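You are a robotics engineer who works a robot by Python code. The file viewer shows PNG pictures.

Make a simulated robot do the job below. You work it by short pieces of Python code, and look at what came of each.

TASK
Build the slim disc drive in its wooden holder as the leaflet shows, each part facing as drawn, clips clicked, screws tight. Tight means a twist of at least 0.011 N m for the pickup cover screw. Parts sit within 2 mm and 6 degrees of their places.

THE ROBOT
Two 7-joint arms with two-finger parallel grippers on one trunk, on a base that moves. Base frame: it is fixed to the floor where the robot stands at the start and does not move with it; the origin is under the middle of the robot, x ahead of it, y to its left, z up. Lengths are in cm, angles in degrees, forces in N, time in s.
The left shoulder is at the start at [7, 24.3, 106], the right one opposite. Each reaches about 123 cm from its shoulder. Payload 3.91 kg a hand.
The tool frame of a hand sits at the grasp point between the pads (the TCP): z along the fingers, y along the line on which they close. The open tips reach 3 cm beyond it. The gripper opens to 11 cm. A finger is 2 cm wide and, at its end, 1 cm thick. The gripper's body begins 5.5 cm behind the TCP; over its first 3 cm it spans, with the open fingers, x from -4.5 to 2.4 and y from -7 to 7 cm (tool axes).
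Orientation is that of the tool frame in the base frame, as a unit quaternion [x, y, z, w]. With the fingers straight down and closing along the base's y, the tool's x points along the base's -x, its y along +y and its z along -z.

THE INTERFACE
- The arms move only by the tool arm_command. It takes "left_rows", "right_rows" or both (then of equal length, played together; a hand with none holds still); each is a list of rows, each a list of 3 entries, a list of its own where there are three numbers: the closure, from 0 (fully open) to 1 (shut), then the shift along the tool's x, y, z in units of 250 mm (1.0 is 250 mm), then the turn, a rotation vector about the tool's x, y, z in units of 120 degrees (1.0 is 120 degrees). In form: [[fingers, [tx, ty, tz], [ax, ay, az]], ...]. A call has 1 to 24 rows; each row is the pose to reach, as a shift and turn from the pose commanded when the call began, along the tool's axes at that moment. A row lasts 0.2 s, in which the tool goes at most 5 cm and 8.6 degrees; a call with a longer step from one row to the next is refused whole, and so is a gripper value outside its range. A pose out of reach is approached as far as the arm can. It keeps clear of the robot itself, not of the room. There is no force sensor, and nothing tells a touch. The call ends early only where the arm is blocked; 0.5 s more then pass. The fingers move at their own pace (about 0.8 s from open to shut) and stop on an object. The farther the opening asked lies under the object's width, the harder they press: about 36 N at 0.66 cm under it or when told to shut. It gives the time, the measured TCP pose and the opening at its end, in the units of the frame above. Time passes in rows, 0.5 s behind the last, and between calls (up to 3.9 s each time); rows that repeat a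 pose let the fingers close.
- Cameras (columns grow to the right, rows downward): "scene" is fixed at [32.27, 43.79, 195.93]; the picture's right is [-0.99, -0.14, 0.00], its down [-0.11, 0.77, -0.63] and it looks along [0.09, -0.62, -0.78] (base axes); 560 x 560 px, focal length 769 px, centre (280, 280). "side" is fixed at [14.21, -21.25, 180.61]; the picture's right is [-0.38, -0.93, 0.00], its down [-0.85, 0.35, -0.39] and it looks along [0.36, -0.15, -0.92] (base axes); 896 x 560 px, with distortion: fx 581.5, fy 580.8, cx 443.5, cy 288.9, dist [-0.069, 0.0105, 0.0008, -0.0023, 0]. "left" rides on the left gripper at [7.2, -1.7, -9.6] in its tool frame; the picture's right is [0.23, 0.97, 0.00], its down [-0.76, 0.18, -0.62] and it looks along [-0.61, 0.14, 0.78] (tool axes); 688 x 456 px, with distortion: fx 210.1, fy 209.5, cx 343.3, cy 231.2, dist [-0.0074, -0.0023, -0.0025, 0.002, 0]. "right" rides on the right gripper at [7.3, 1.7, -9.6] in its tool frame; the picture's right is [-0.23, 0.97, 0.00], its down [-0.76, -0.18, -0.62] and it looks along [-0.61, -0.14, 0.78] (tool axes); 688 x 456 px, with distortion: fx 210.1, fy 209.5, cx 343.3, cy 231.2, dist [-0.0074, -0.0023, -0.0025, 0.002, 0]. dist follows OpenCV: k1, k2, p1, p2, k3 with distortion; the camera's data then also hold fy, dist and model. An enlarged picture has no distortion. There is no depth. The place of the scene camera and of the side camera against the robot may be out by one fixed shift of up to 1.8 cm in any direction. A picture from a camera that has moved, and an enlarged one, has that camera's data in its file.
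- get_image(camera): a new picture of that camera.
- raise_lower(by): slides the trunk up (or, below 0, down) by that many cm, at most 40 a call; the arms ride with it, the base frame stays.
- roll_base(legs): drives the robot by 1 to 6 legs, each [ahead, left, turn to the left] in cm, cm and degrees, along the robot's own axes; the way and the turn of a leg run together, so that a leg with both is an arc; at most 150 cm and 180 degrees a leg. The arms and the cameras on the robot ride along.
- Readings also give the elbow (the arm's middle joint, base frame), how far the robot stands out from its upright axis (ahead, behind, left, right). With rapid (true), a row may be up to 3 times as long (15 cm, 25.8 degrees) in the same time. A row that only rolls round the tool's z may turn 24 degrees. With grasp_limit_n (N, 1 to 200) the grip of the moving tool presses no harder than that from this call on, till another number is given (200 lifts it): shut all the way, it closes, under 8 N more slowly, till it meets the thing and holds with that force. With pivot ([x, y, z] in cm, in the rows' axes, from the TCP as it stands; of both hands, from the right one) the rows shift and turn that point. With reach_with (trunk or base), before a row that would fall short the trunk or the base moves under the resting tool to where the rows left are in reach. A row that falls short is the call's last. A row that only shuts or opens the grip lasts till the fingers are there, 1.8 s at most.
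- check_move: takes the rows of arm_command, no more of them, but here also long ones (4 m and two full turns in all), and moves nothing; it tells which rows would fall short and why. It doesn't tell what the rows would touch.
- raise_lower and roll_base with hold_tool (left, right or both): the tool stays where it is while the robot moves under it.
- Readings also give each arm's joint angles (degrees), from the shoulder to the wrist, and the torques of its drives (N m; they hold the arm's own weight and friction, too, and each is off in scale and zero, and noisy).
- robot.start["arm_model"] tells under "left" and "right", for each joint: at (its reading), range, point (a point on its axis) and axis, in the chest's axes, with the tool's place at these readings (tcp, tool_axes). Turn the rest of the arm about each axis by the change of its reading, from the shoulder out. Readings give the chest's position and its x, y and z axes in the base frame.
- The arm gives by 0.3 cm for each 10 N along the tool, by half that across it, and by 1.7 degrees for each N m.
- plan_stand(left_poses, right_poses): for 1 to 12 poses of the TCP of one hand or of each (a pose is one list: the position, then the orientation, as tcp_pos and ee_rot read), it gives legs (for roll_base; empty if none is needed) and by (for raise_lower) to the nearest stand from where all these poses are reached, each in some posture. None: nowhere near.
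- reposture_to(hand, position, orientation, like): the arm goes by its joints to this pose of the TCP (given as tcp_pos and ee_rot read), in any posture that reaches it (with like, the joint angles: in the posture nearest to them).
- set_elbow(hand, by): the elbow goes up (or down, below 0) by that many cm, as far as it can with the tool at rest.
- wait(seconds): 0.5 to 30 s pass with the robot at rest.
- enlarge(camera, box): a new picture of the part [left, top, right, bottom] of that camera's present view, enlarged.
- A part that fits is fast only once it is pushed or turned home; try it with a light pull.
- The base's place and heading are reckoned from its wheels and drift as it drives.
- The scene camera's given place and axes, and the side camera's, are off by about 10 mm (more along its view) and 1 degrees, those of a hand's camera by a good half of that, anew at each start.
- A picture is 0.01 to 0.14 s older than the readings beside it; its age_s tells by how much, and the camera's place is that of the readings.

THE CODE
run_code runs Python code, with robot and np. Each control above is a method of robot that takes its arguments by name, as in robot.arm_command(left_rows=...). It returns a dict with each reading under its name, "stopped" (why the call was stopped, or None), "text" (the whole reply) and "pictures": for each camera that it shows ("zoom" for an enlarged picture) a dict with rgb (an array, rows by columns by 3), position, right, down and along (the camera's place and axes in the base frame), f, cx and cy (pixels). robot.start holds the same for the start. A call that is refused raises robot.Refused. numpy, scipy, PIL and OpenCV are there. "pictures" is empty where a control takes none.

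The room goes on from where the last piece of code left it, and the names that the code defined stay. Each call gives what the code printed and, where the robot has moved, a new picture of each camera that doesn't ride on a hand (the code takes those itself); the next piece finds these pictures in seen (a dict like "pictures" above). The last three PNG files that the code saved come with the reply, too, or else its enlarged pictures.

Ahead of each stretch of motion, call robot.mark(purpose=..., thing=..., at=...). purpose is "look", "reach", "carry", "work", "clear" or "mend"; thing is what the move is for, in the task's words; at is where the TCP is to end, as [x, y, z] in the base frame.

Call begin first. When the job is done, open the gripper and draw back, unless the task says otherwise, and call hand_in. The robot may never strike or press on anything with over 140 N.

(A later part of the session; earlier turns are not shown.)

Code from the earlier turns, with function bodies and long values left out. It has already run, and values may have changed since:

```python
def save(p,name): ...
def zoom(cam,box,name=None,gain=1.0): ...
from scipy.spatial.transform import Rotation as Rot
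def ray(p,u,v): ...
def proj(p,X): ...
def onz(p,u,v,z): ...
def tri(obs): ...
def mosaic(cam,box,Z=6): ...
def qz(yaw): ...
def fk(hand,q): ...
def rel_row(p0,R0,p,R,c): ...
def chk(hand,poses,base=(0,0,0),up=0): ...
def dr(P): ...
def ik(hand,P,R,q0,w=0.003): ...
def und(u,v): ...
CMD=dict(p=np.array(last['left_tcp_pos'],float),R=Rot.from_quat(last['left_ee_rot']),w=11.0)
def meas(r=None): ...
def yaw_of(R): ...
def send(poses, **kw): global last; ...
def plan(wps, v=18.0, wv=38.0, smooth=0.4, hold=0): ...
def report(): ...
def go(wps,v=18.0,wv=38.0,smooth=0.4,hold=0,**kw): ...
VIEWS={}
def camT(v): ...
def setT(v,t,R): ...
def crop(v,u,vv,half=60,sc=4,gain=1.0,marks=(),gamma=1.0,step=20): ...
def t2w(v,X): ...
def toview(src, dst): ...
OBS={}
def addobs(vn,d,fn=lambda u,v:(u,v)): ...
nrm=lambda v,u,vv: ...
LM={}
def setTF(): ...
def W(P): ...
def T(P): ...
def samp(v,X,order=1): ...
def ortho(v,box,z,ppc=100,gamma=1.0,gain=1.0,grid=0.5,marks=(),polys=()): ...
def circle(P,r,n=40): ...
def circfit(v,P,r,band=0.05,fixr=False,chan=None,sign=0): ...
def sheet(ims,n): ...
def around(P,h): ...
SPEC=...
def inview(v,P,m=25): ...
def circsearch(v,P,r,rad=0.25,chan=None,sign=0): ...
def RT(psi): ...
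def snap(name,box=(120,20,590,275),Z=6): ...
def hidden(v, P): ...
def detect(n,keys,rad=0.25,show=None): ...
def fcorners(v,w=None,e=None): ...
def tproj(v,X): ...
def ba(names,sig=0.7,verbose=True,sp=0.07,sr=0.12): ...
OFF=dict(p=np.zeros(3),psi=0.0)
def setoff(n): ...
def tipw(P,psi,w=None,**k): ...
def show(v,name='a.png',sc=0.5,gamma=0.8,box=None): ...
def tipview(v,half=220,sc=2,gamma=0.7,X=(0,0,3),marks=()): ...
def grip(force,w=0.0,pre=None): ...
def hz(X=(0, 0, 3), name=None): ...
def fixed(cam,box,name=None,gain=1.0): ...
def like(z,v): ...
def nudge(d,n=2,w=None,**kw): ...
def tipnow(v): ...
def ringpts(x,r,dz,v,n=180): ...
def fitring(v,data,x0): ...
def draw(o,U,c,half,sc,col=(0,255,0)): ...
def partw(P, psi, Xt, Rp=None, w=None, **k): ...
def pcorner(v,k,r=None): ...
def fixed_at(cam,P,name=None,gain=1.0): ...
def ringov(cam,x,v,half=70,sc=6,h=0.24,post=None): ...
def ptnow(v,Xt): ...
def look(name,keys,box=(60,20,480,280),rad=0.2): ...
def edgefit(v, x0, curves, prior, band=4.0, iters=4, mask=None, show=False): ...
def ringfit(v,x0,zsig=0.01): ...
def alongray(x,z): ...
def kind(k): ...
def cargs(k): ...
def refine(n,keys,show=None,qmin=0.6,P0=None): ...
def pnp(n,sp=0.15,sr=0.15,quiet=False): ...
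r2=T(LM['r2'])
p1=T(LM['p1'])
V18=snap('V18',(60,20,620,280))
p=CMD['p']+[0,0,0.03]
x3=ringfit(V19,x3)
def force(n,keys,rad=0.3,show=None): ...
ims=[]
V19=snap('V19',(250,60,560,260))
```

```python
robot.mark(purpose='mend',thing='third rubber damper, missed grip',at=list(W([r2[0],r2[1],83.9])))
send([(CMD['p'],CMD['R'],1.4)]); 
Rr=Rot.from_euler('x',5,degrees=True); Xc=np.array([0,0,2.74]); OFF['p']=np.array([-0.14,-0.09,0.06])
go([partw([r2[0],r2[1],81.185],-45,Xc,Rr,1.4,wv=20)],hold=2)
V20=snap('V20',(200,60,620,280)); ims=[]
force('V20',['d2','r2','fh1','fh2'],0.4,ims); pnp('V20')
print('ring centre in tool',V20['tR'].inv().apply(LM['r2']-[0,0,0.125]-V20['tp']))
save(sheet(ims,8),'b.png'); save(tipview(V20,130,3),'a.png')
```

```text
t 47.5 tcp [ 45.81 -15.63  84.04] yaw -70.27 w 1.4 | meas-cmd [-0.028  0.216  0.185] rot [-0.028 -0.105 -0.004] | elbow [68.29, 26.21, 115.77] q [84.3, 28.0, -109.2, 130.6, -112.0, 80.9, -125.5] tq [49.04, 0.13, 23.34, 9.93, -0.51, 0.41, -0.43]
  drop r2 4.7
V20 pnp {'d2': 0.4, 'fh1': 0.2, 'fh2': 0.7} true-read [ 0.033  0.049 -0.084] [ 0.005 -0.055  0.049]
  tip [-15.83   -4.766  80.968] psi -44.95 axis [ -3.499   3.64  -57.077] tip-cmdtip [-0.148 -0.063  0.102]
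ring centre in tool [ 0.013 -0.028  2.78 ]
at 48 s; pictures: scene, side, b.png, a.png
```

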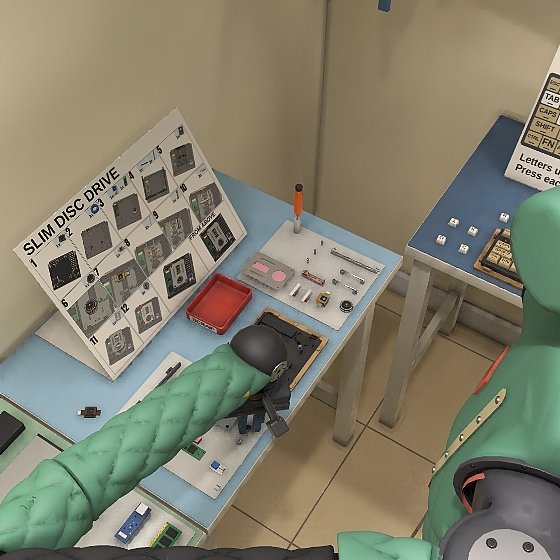

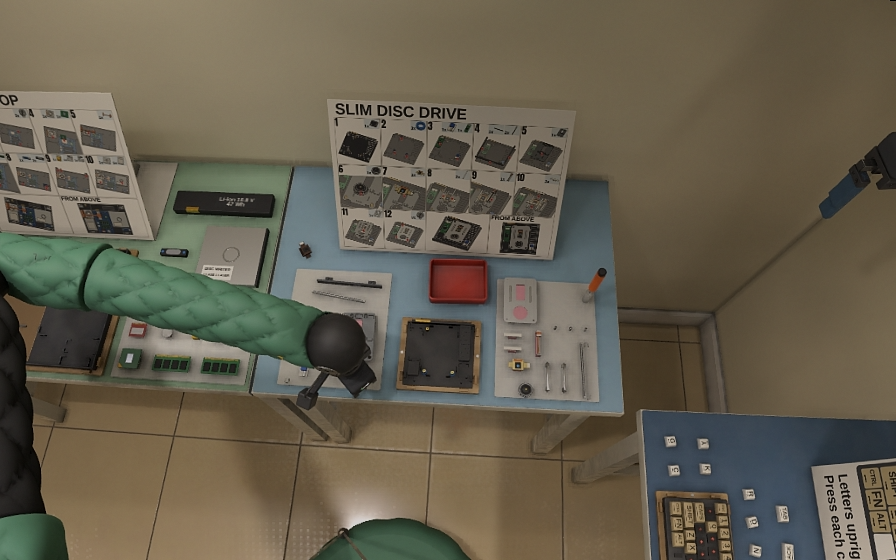

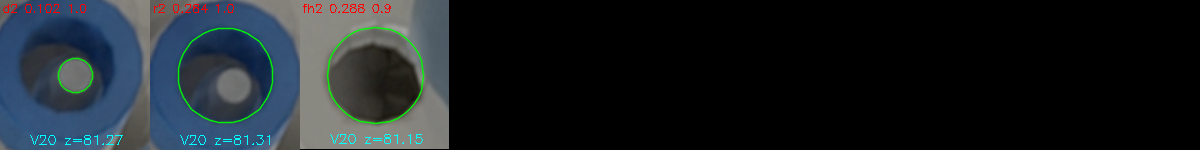

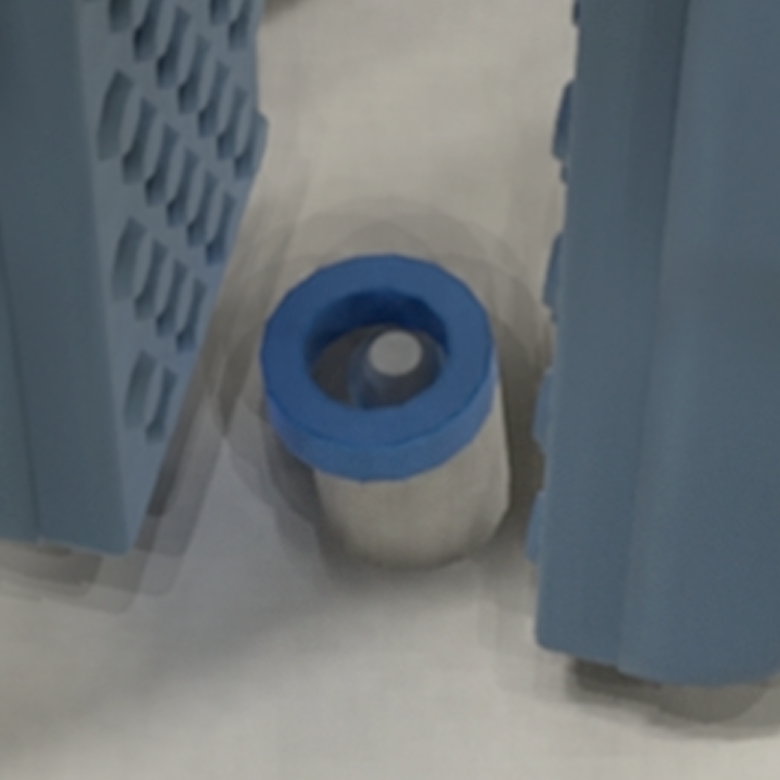

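```python
robot.mark(purpose='reach',thing='third rubber damper',at=list(W([r2[0],r2[1],83.9])))
send([(CMD['p'],CMD['R'],0.72)],grasp_limit_n=5); report()
V21=snap('V21',(250,60,560,260)); ims=[]
force('V21',['d2','fh2'],0.3,ims); pnp('V21')
x3=np.r_[V21['tR'].inv().apply(LM['r2']-V21['tp']),np.radians(8),0]; print(x3)
x3=ringfit(V21,x3)
save(sheet(ims,8),'b.png');save(ringov(V21,x3,V21,h=.25),'a.png')
```

```text
t 48.7 tcp [ 45.9  -15.71  84.05] yaw -70.12 w 0.83 | meas-cmd [0.062 0.136 0.195] rot [0.163 0.174 0.167] | elbow [67.95, 26.76, 115.55] q [84.2, 27.9, -109.2, 130.5, -111.8, 81.0, -125.5] tq [49.27, -0.92, 23.62, 10.89, -0.5, 0.29, -0.3]
V21 pnp {'d2': 0.1, 'fh2': 0.1} true-read [ 0.075 -0.04  -0.15 ] [-0.033 -0.021  0.026]
  tip [-15.759  -4.759  80.911] psi -44.83 axis [ -3.594   3.261 -57.094] tip-cmdtip [-0.078 -0.057  0.045]
[0.069 0.032 2.603 0.14  0.   ]
ring [ 0.066 -0.009  2.603] tilt [5.413 0.14 ]
at 49 s; pictures: scene, side, b.png, a.png
```

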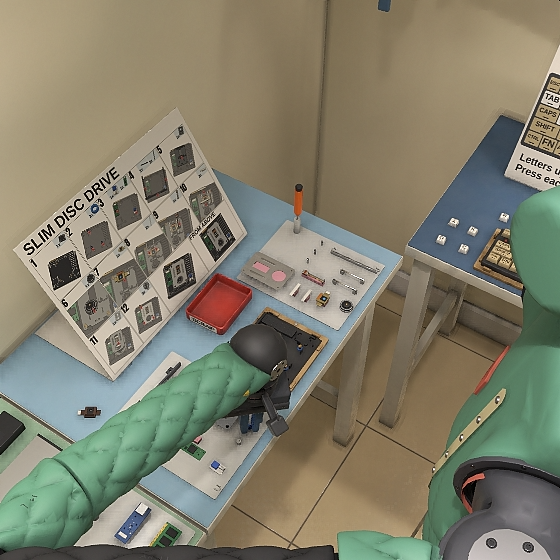

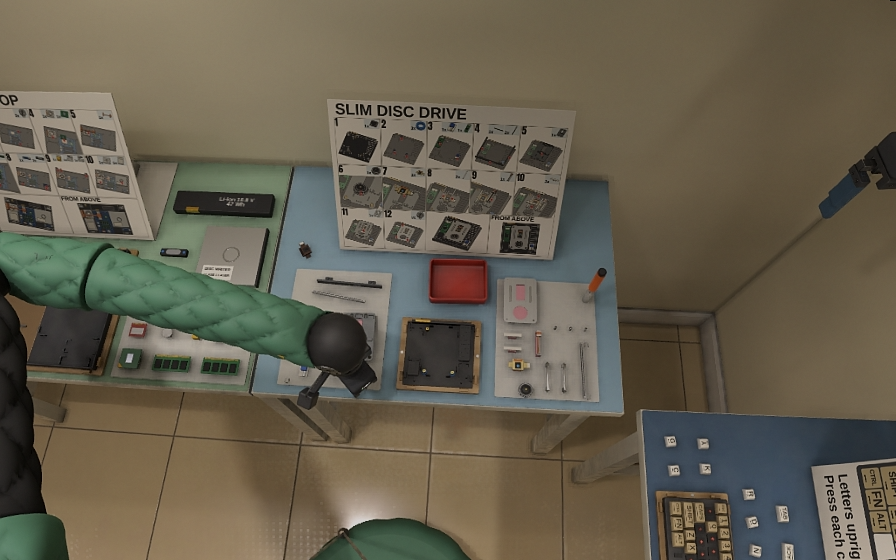

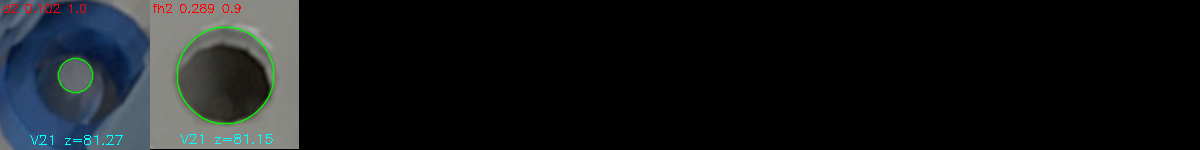

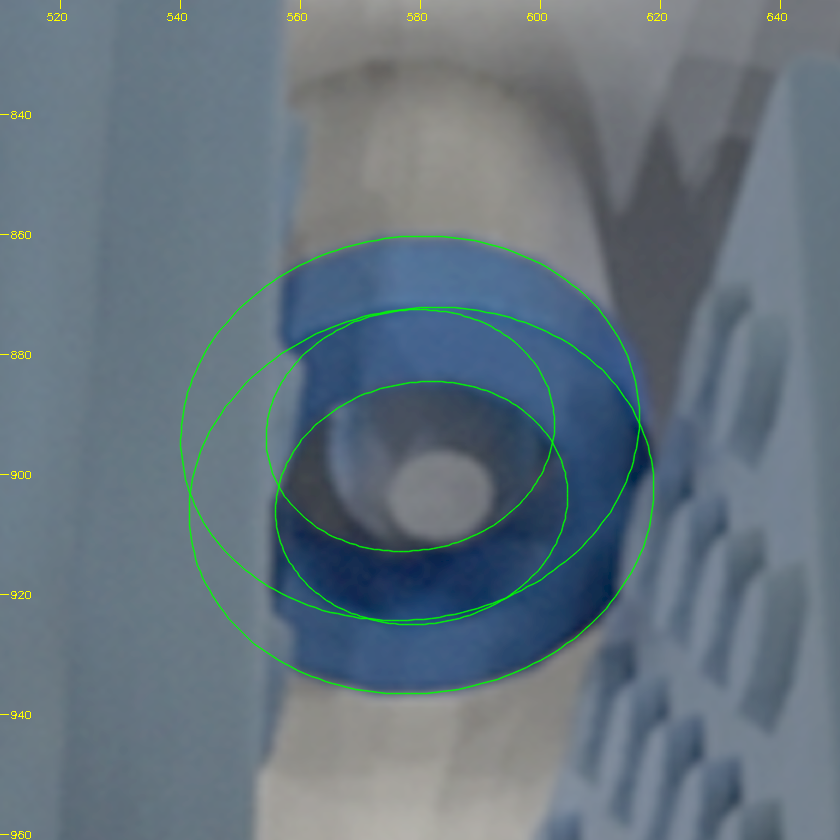

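```python
Rr=Rot.from_rotvec([x3[3],x3[4],0]); Xb=x3[:3]+Rr.apply([0,0,0.25]); Rp=Rot.from_rotvec(np.radians([9.5,3,0]))
OFF['p']=np.array([-0.11,-0.12,0.1])
robot.mark(purpose='carry',thing='third rubber damper onto the back post',at=list(W([p1[0],p1[1],84.6])))
go([dict(p=CMD['p']+[0,0,1.4],v=5),partw([-13.5,-3.3,83.8],-45,Xb,Rr,v=14),partw([p1[0]-0.4,p1[1]-0.3,83.6],-45,Xb,Rp,v=14),partw([p1[0],p1[1],82.9],-45,Xb,Rp,v=5),partw([p1[0],p1[1],p1[2]+0.3],-45,Xb,Rp,v=2.5)],hold=1)
```

```text
t 51.4 tcp [ 48.36 -31.56  85.  ] yaw -70.14 w 0.83 | meas-cmd [0.053 0.219 0.118] rot [ 0.109  0.073 -0.097] | elbow [67.49, 12.16, 116.18] q [85.0, 12.6, -105.6, 114.6, -110.3, 82.7, -126.2] tq [54.88, -1.46, 27.37, 8.27, -0.59, 0.33, -0.36]
at 51 s; pictures: scene, side
```

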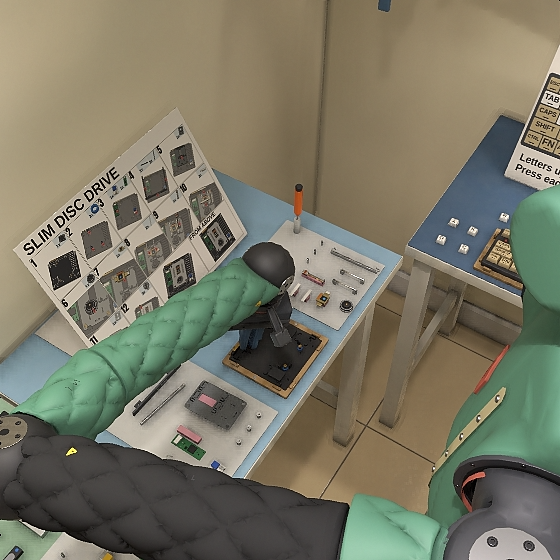

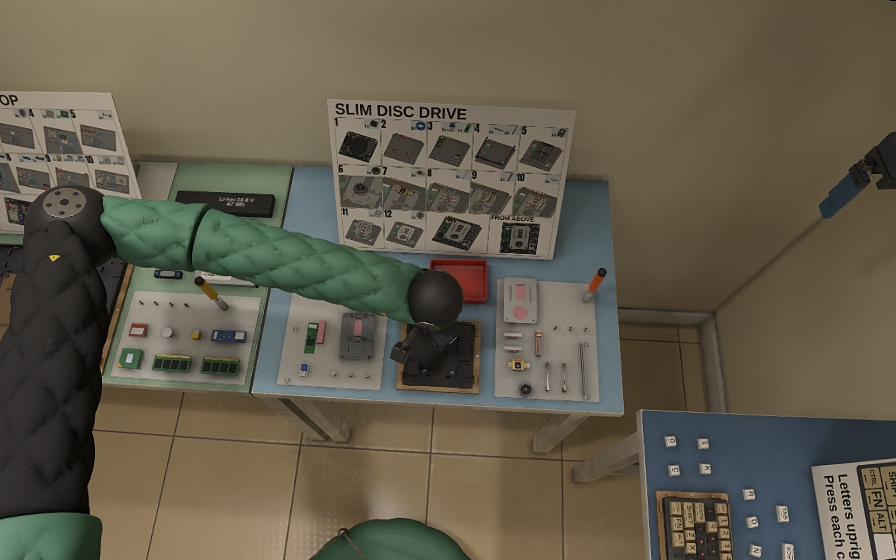

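```python
V22=snap('V22',(60,20,620,290)); ims=[]
detect('V22',['wl','wr','p2','p3','fh1','fh3','ch2','ch3','sp'],0.4,ims); pnp('V22')
x3=ringfit(V22,x3); Rr=Rot.from_rotvec([x3[3],x3[4],0]); Xb=x3[:3]+Rr.apply([0,0,0.25])
print('ring-post',ptnow(V22,Xb)-p1)
save(sheet(ims,8),'b.png'); show(V22,'c.png'); save(ringov(V22,x3,V22,post=p1,h=.25),'a.png')
```

```text
V22 pnp {'wl': 1.8, 'wr': 2.0, 'p2': 1.2, 'p3': 0.5, 'fh1': 0.4} true-read [ 0.112 -0.003 -0.076] [-0.352  0.096  0.087]
  tip [-2.499  4.535 81.966] psi -44.83 axis [ -4.733   8.338 -56.492] tip-cmdtip [-0.118 -0.073  0.038]
ring [ 0.07  -0.006  2.601] tilt [ 3.843 -0.041]
ring-post [-0.016  0.052  0.242]
at 51 s; pictures: b.png, c.png, a.png
```

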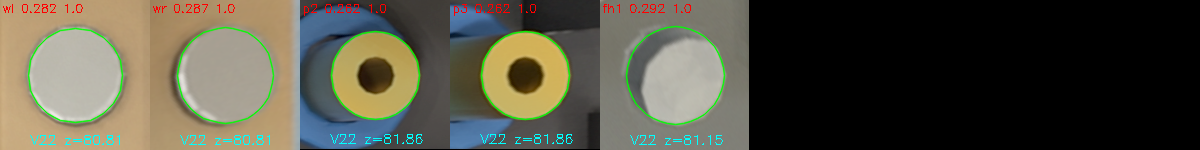

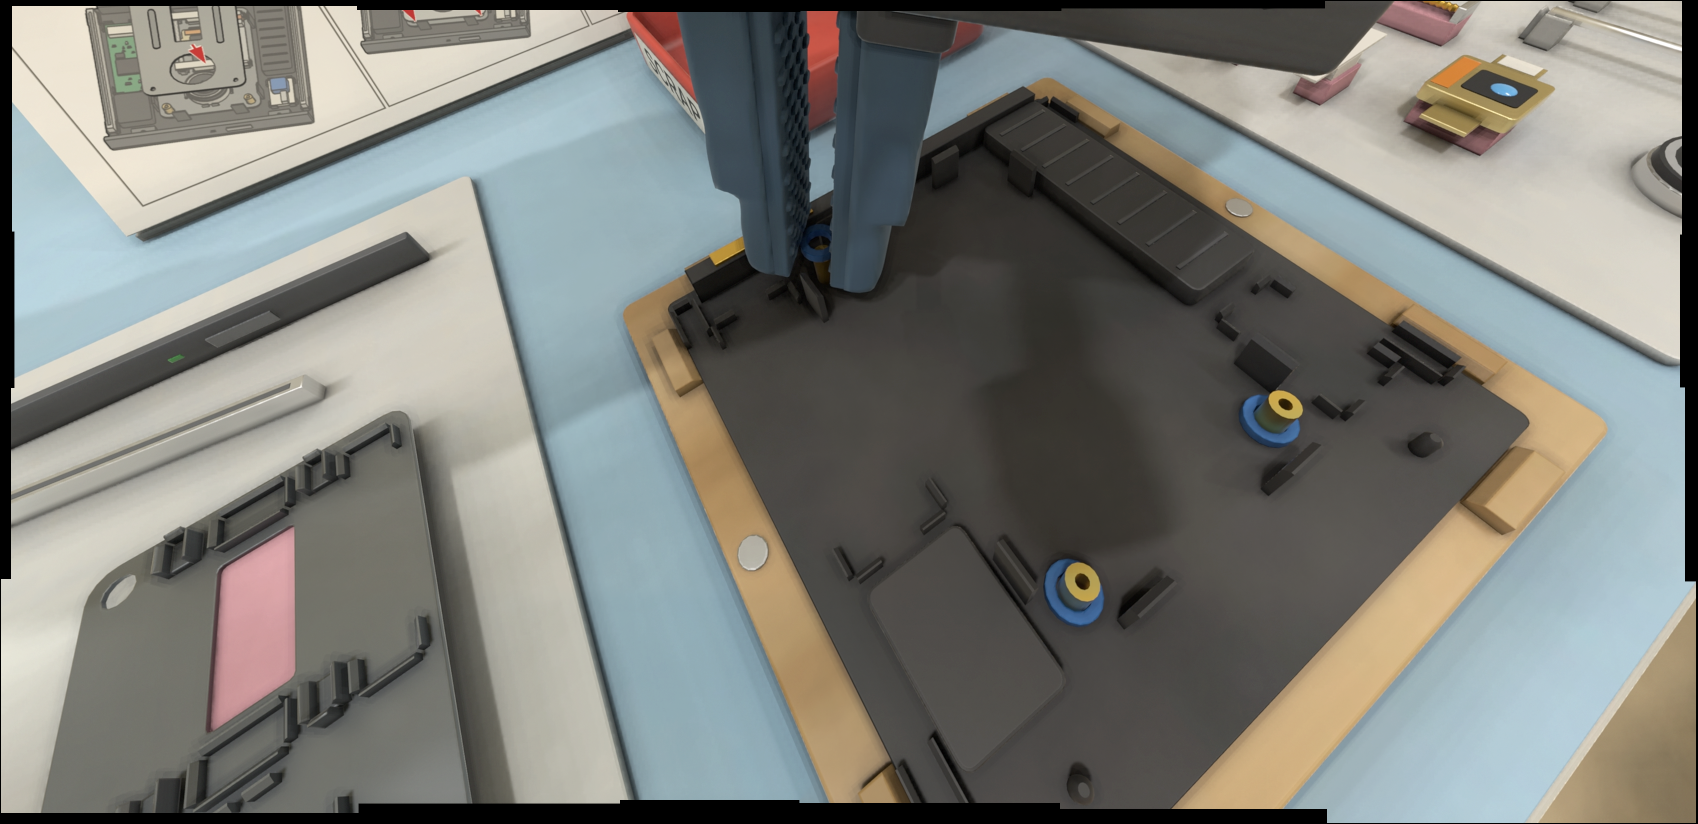

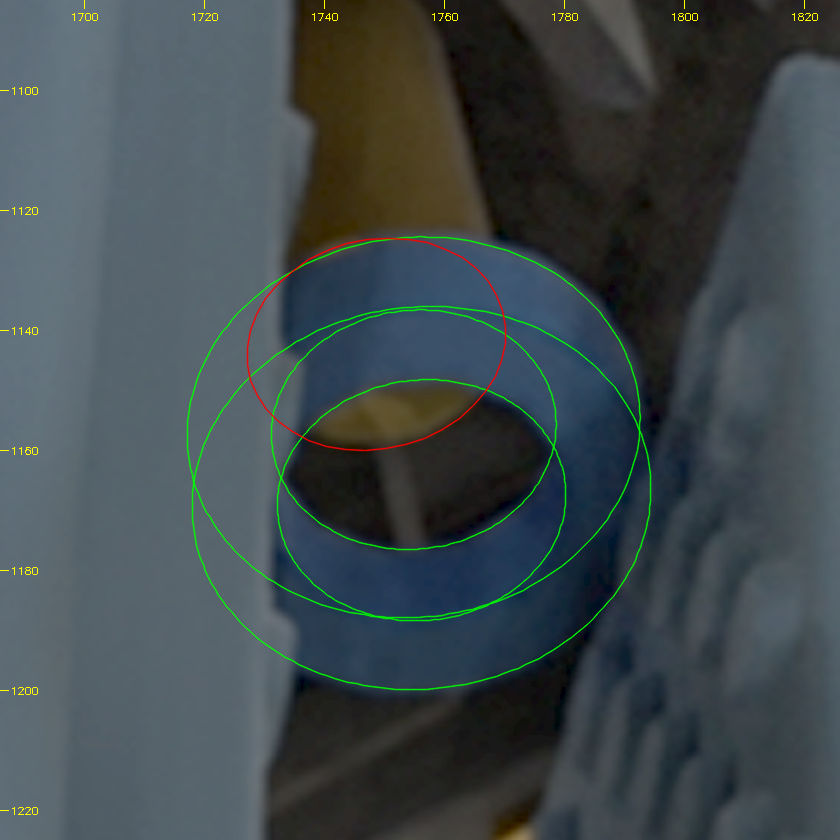

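```python
nudge([0.012,-0.05,-0.40],5)
V23=look('V23',['wl','wr','p2','p3'],box=(60,20,480,270),rad=0.4)
x3=ringfit(V23,x3); Rr=Rot.from_rotvec([x3[3],x3[4],0]); Xb=x3[:3]+Rr.apply([0,0,0.25])
print('ring-post',ptnow(V23,Xb)-p1)
save(ringov(V23,x3,V23,post=p1,h=.25),'a.png')
```

```text
t 52.7 tcp [ 48.35 -31.56  84.8 ] yaw -70.14 w 0.83 | meas-cmd [0.094 0.209 0.318] rot [ 0.109  0.073 -0.097] | elbow [67.44, 12.01, 116.0] q [84.8, 12.6, -105.8, 114.6, -110.6, 82.6, -126.1] tq [53.5, -1.85, 26.95, 7.36, -0.55, 0.38, -0.45]
V23 pnp {'wl': 0.1, 'wr': 0.1, 'p2': 0.1, 'p3': 0.1} true-read [ 0.1   -0.091 -0.139] [-0.046  0.086  0.13 ]
  tip [-2.507  4.455 81.705] psi -44.75 axis [ -4.729   8.636 -56.448] tip-cmdtip [-0.137 -0.103  0.178]
ring [ 0.067 -0.006  2.6  ] tilt [ 4.305 -0.334]
ring-post [-0.019 -0.028 -0.018]
at 53 s; pictures: scene, side, a.png
```

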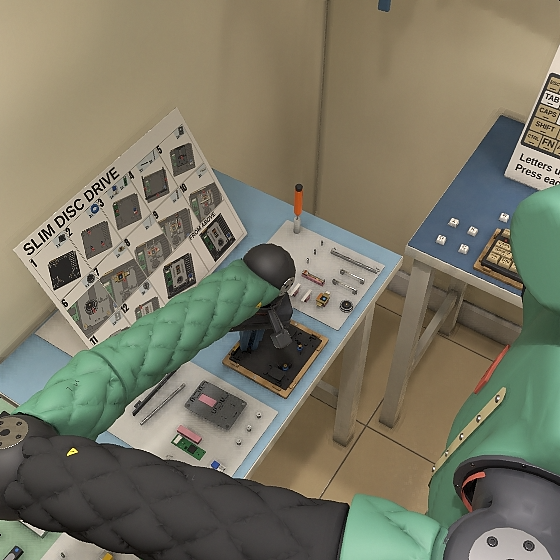

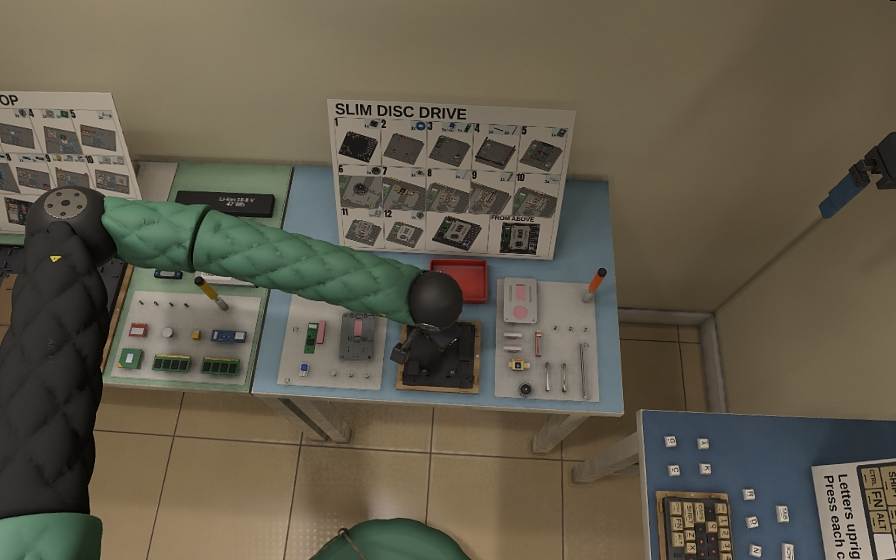

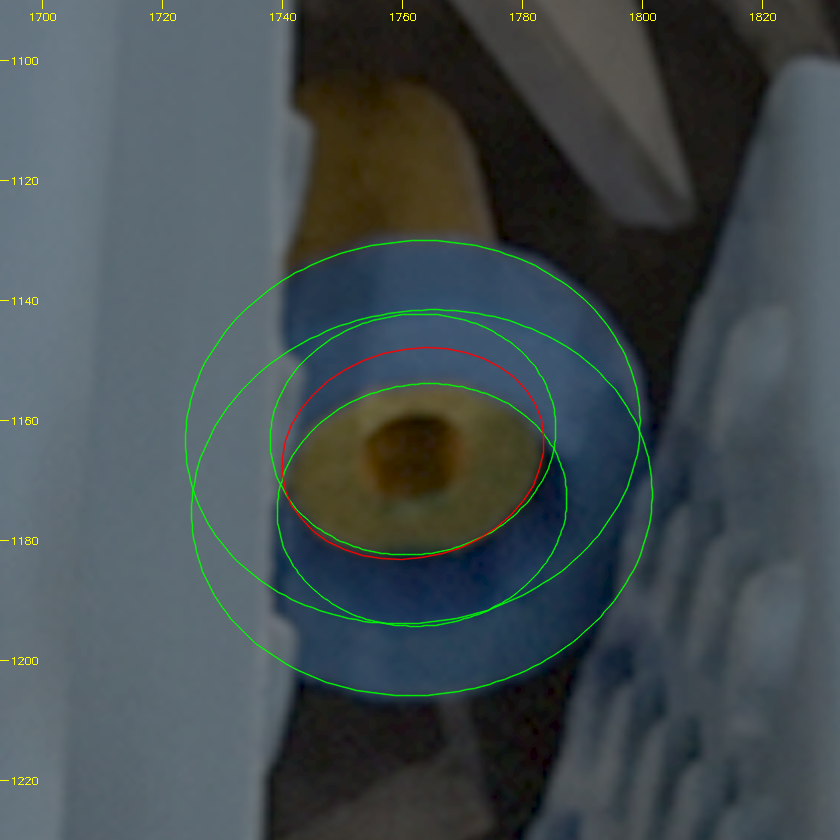

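```python
nudge([0.02,0.035,-0.05],4)
V24=look('V24',['wl','wr','p2','p3'],box=(60,20,480,270),rad=0.4)
x3=ringfit(V24,x3); Rr=Rot.from_rotvec([x3[3],x3[4],0]); Xb=x3[:3]+Rr.apply([0,0,0.25])
print('ring-post',ptnow(V24,Xb)-p1)
save(ringov(V24,x3,V24,post=p1,h=.25),'a.png')
```

```text
t 53.7 tcp [ 48.24 -31.67  84.61] yaw -70.14 w 0.83 | meas-cmd [-0.039  0.132  0.178] rot [ 0.109  0.073 -0.097] | elbow [67.44, 11.67, 115.81] q [84.7, 12.5, -105.9, 114.5, -110.7, 82.5, -126.1] tq [54.62, -0.66, 27.09, 8.4, -0.46, 0.32, -0.43]
V24 pnp {'wl': 0.3, 'wr': 0.4, 'p2': 0.3, 'p3': 0.2} true-read [-0.05  -0.008 -0.068] [0.084 0.093 0.114]
  tip [-2.51   4.491 81.587] psi -44.75 axis [ -4.734   8.765 -56.427] tip-cmdtip [-0.16  -0.102  0.11 ]
ring [ 0.069 -0.006  2.598] tilt [ 3.992 -0.33 ]
ring-post [-0.025  0.008 -0.134]
at 54 s; pictures: scene, side, a.png
```

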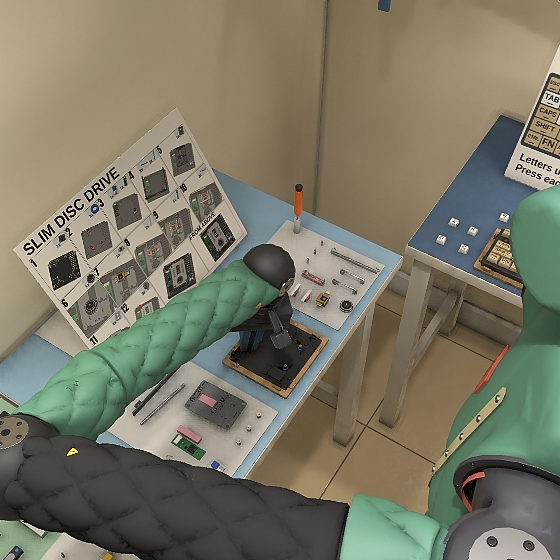

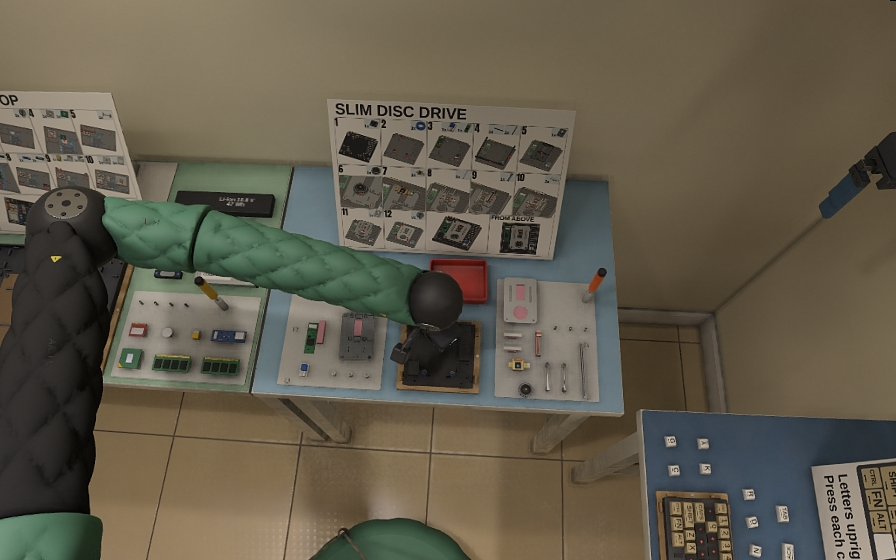

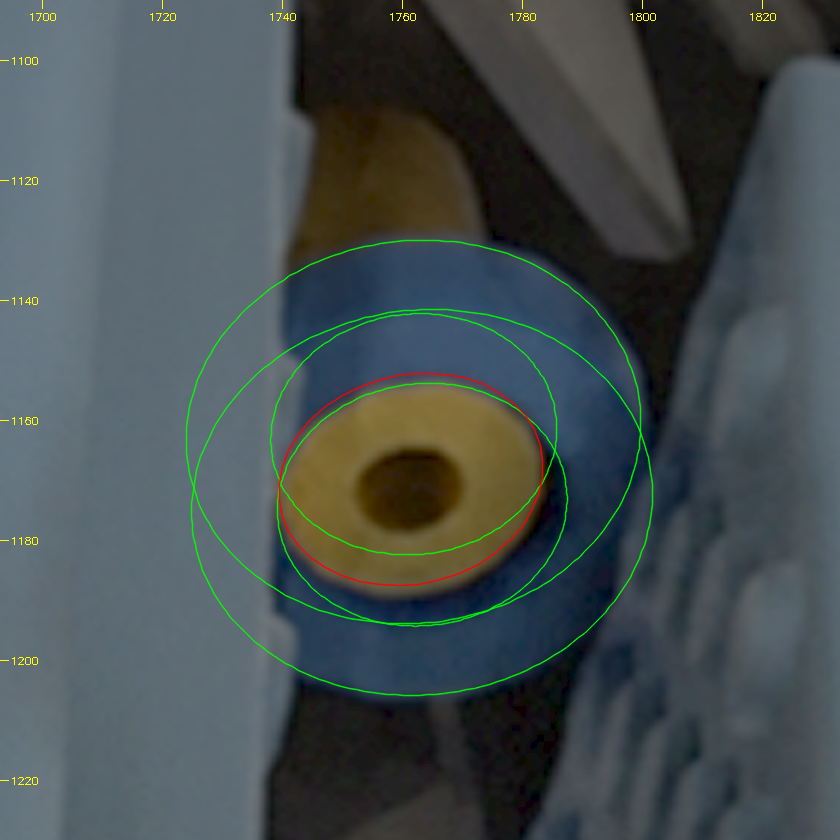

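```python
robot.mark(purpose='clear',thing='third rubber damper',at=list(CMD['p']+[0,0,2.5]))
send([(CMD['p'],CMD['R'],1.22)]*2); report()
z=like(hz(),V24); save(crop(z,*tproj(z,(0,0,3)),130,3,gamma=.55),'c.png')
save(sheet([ortho(VIEWS[n],(-26,-6.5,-22,-2),80.3,150,gamma=.9,grid=.5) for n in('S0','C0','V1','V2','V14','V18')],3),'a.png')
save(sheet([ortho(VIEWS[n],(-26,-2,-20.5,6),80.3,105,gamma=.9,grid=.5) for n in('S0','C0','V1','V2','V14','V18')],3),'b.png')
for n in('S0','C0','V1','V2','V14','V18'): print(n,T(VIEWS[n]['position']))
```

```text
t 54.5 tcp [ 48.27 -31.68  84.6 ] yaw -69.98 w 1.19 | meas-cmd [-0.009  0.122  0.168] rot [0.095 0.075 0.063] | elbow [67.44, 11.67, 115.81] q [84.7, 12.5, -105.8, 114.4, -110.6, 82.6, -126.2] tq [53.82, -0.89, 27.12, 6.21, -0.45, 0.61, -0.55]
S0 [  2.843 -31.905 182.466]
C0 [-65.291 -42.494 198.052]
V1 [-18.952  -6.191 109.652]
V2 [-16.437 -12.266 100.611]
V14 [-16.848 -11.484  93.59 ]
V18 [-18.031 -13.585  92.687]
at 55 s; pictures: scene, side, c.png, a.png, b.png
```

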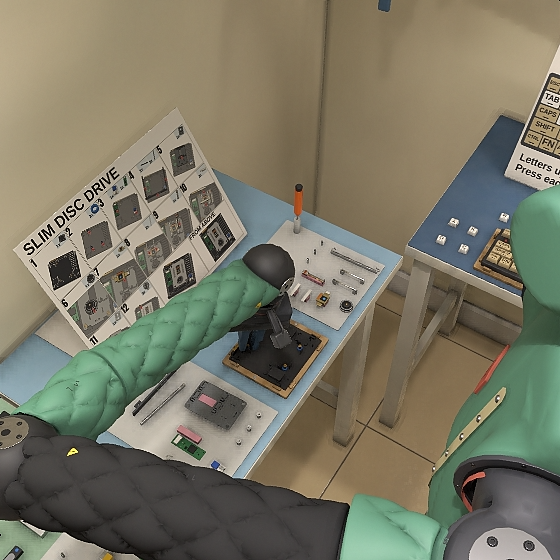

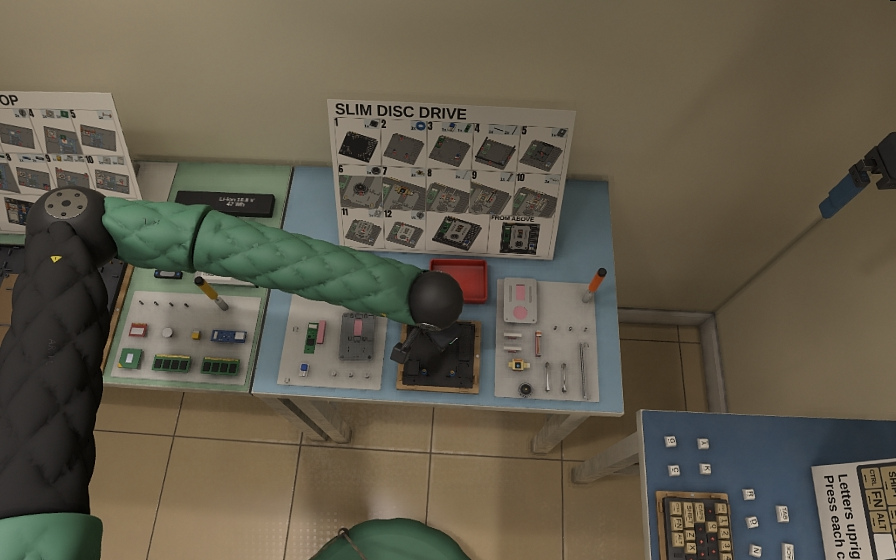

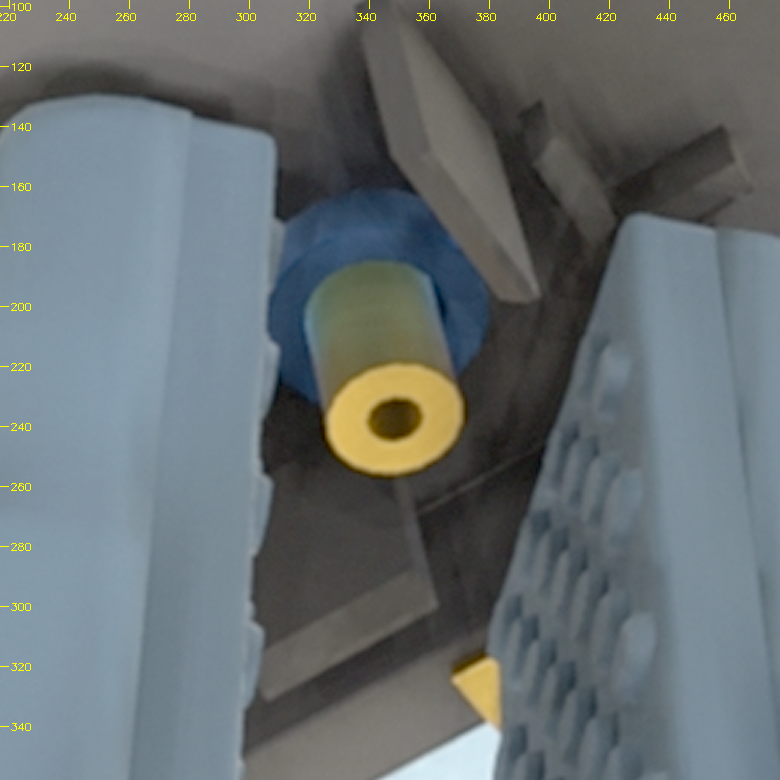

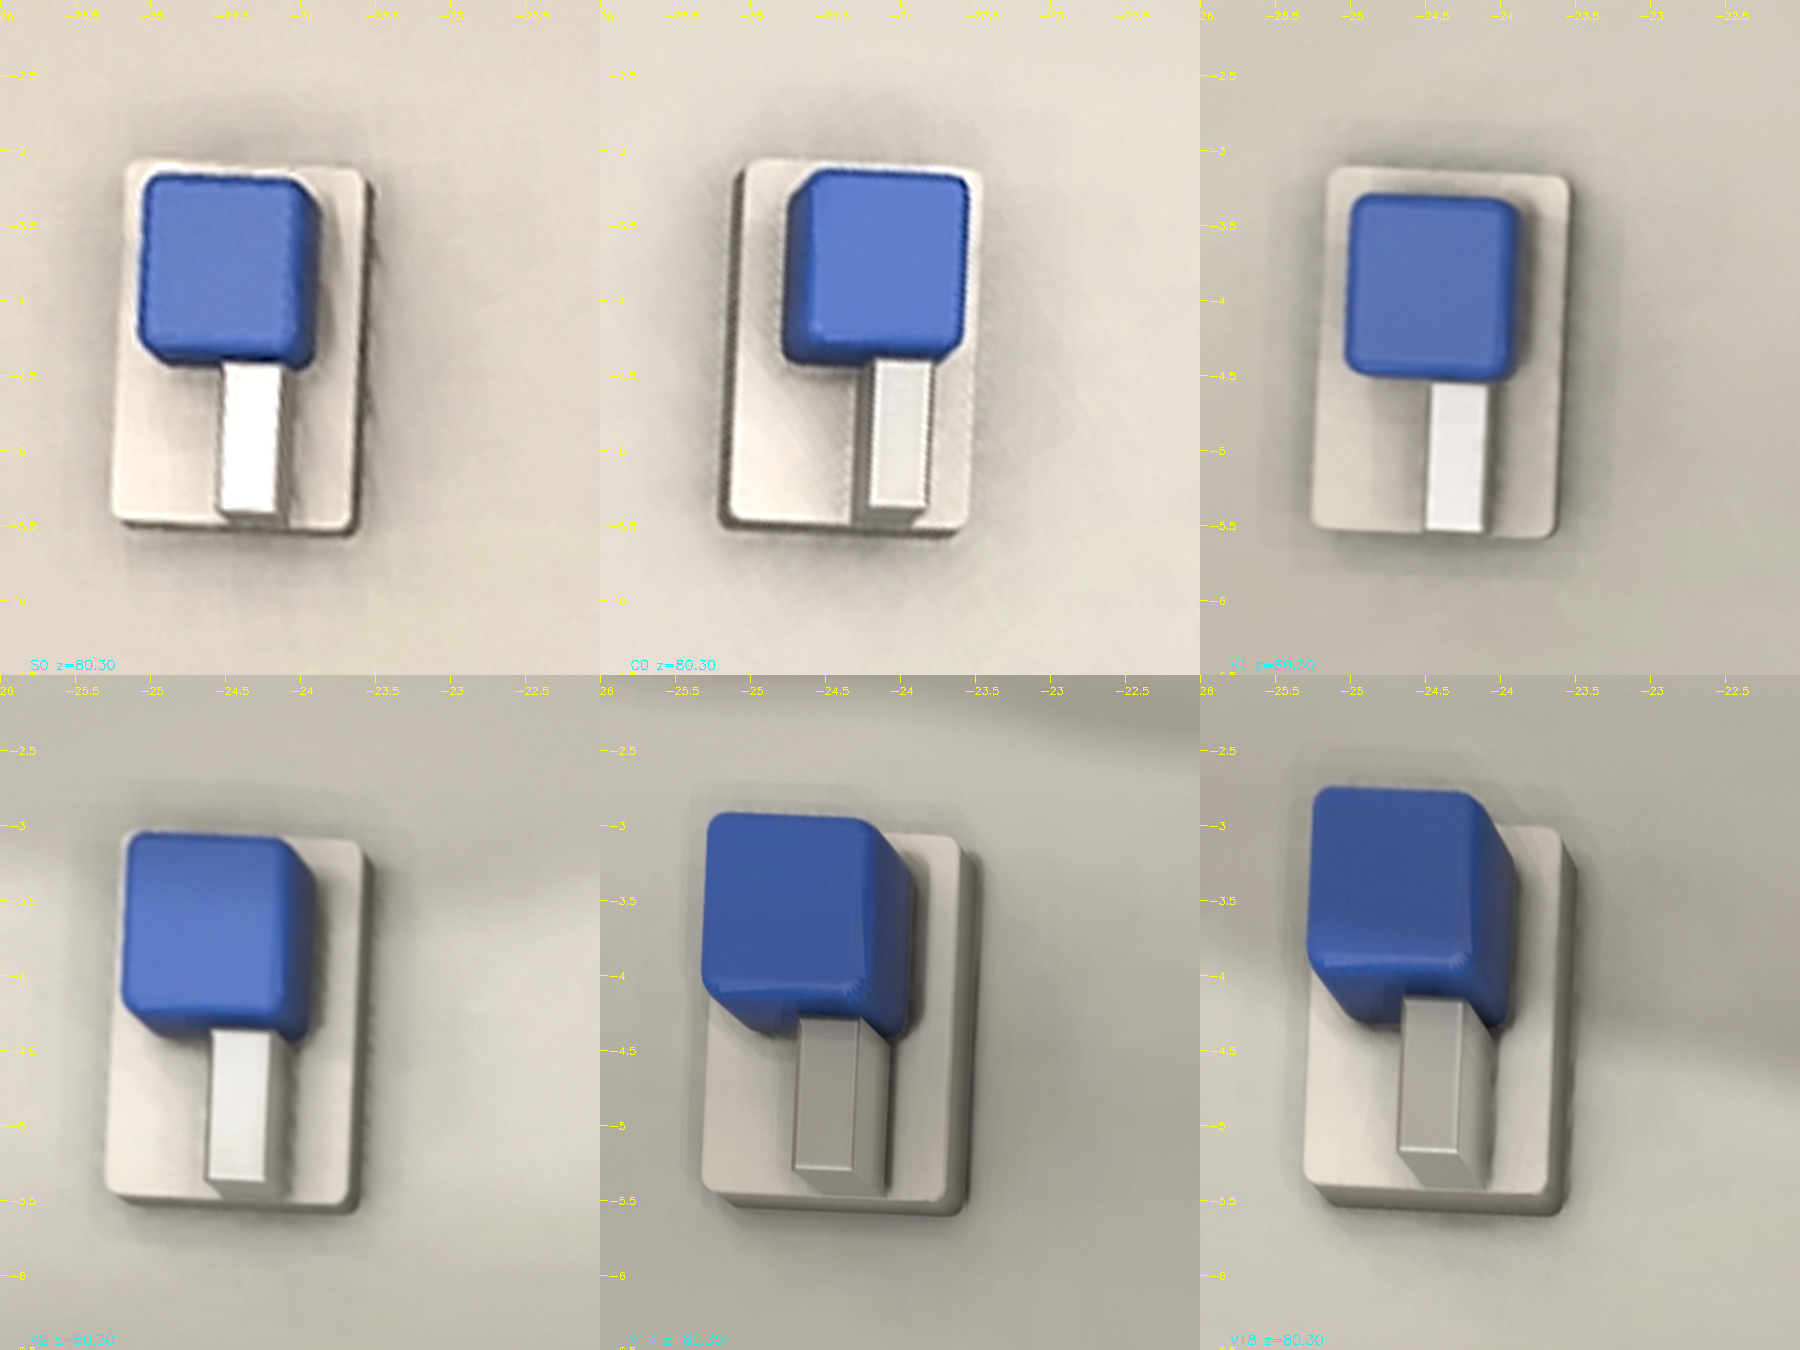

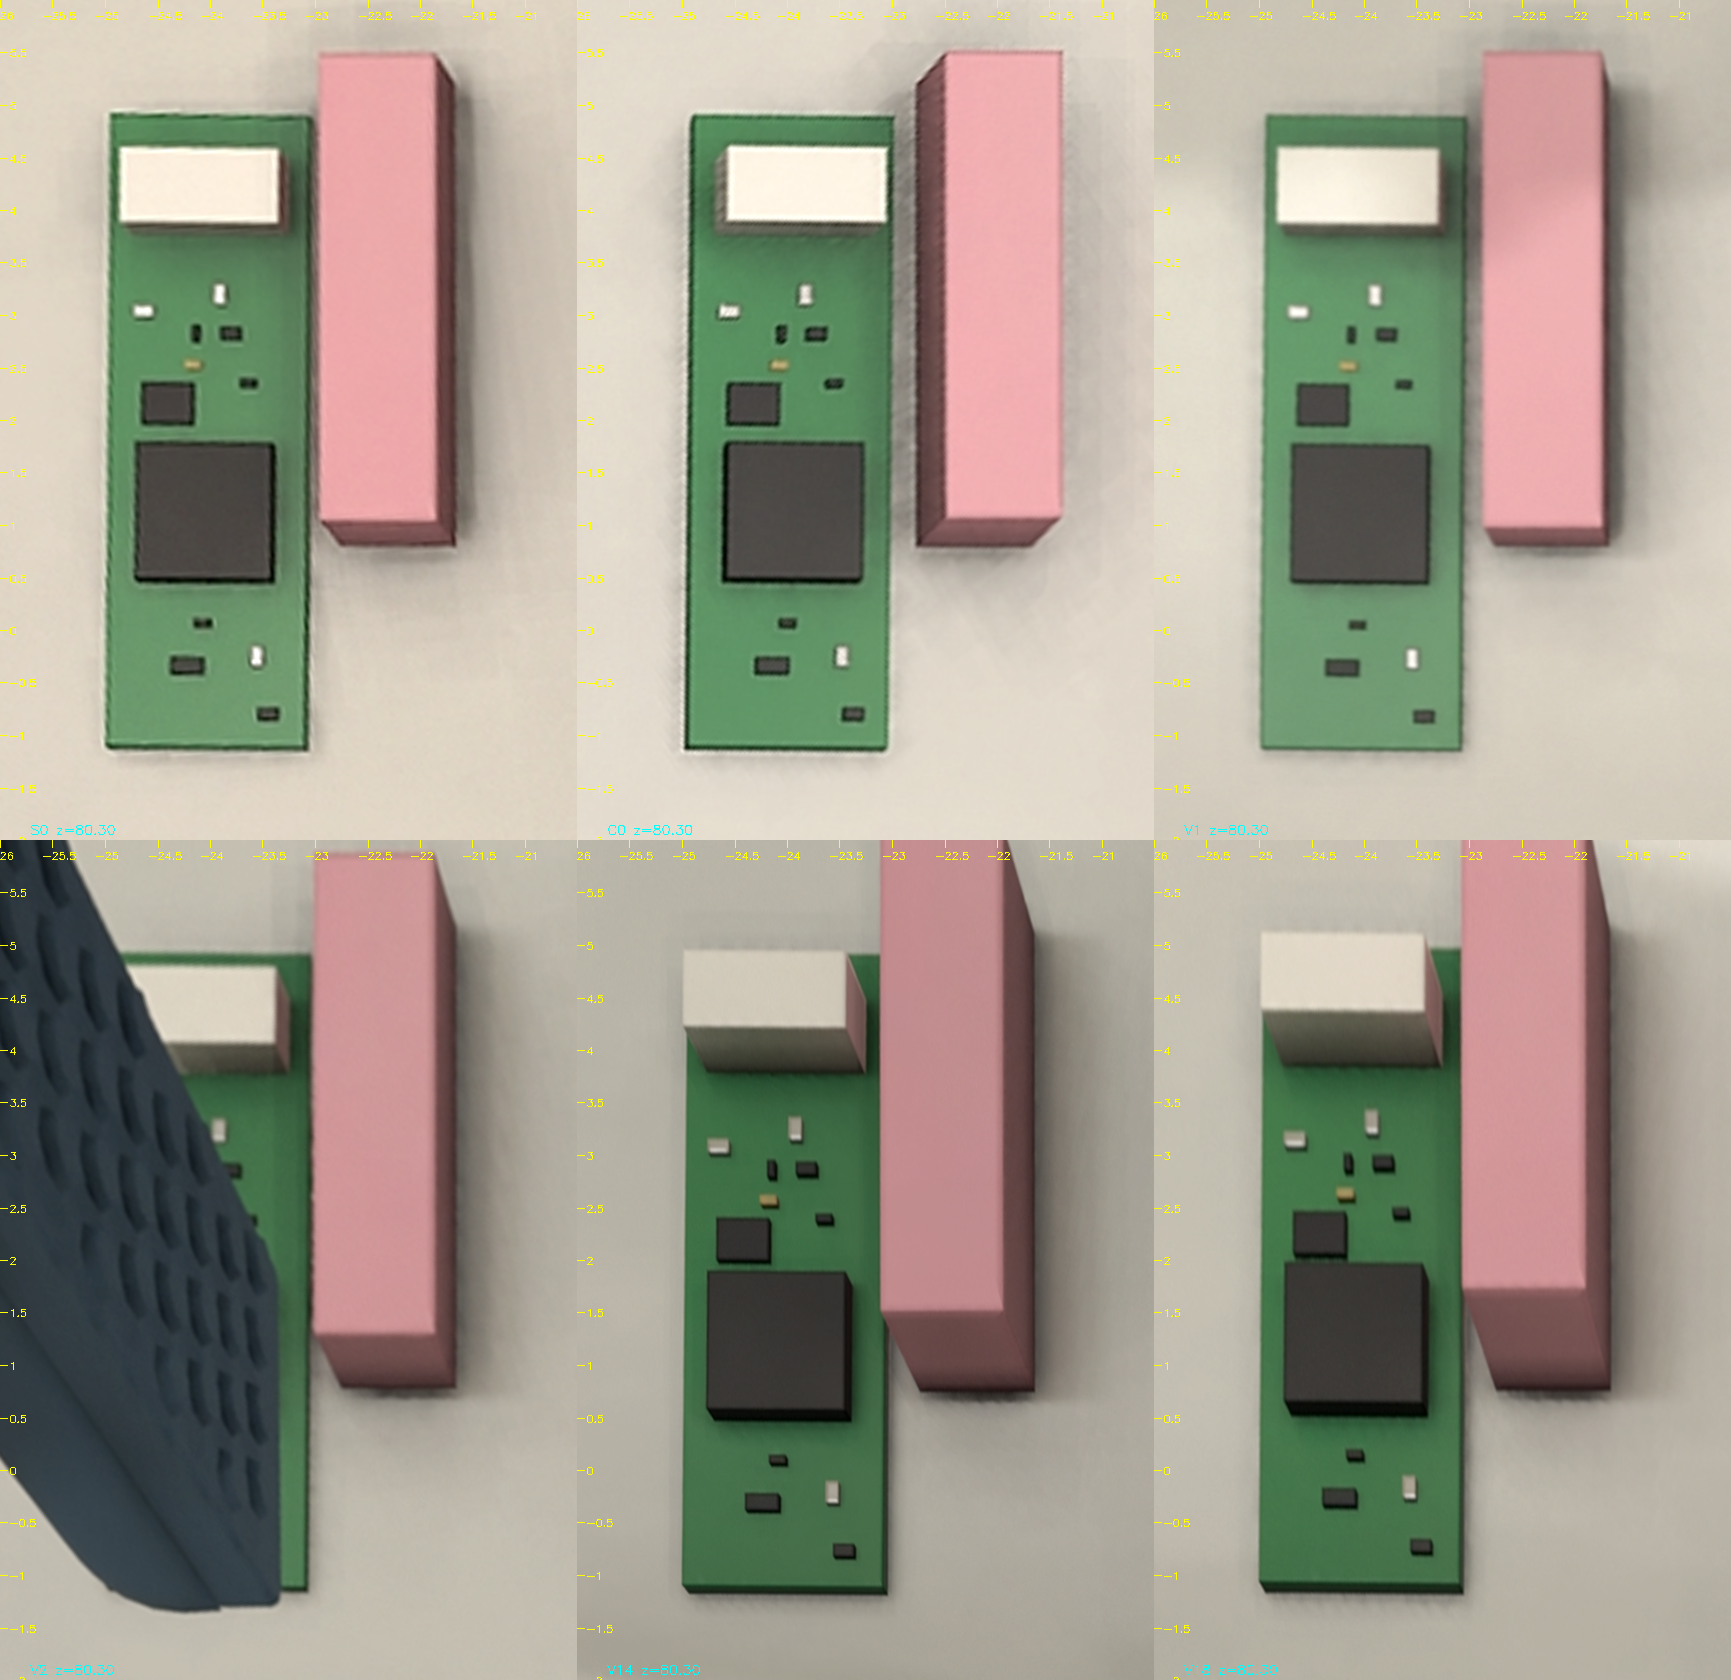

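```python
save(sheet([ortho(VIEWS[n],(2.5,-6.3,7,-0.5),80.91,130,gamma=.55,gain=1.3,grid=.5) for n in('S0','V9','V22')],3),'a.png')
save(sheet([ortho(VIEWS[n],(-7,-6.3,-2,0),80.91,120,gamma=.55,gain=1.3,grid=.5) for n in('S0','V16','V22')],3),'b.png')
save(sheet([ortho(VIEWS[n],(-7,2.5,-1.5,7),80.91,110,gamma=.55,gain=1.3,grid=.5) for n in('S0','V16','V22','V3','V2','C0')],3),'c.png')
for n in('V9','V22','V16','V3'): print(n,T(VIEWS[n]['position']))
```

```text
V9 [ 6.961 -6.948 93.501]
V22 [-5.654 -4.016 93.632]
V16 [-3.28  -8.127 94.972]
V3 [-12.153  -9.192  95.512]
at 55 s; pictures: a.png, b.png, c.png
```

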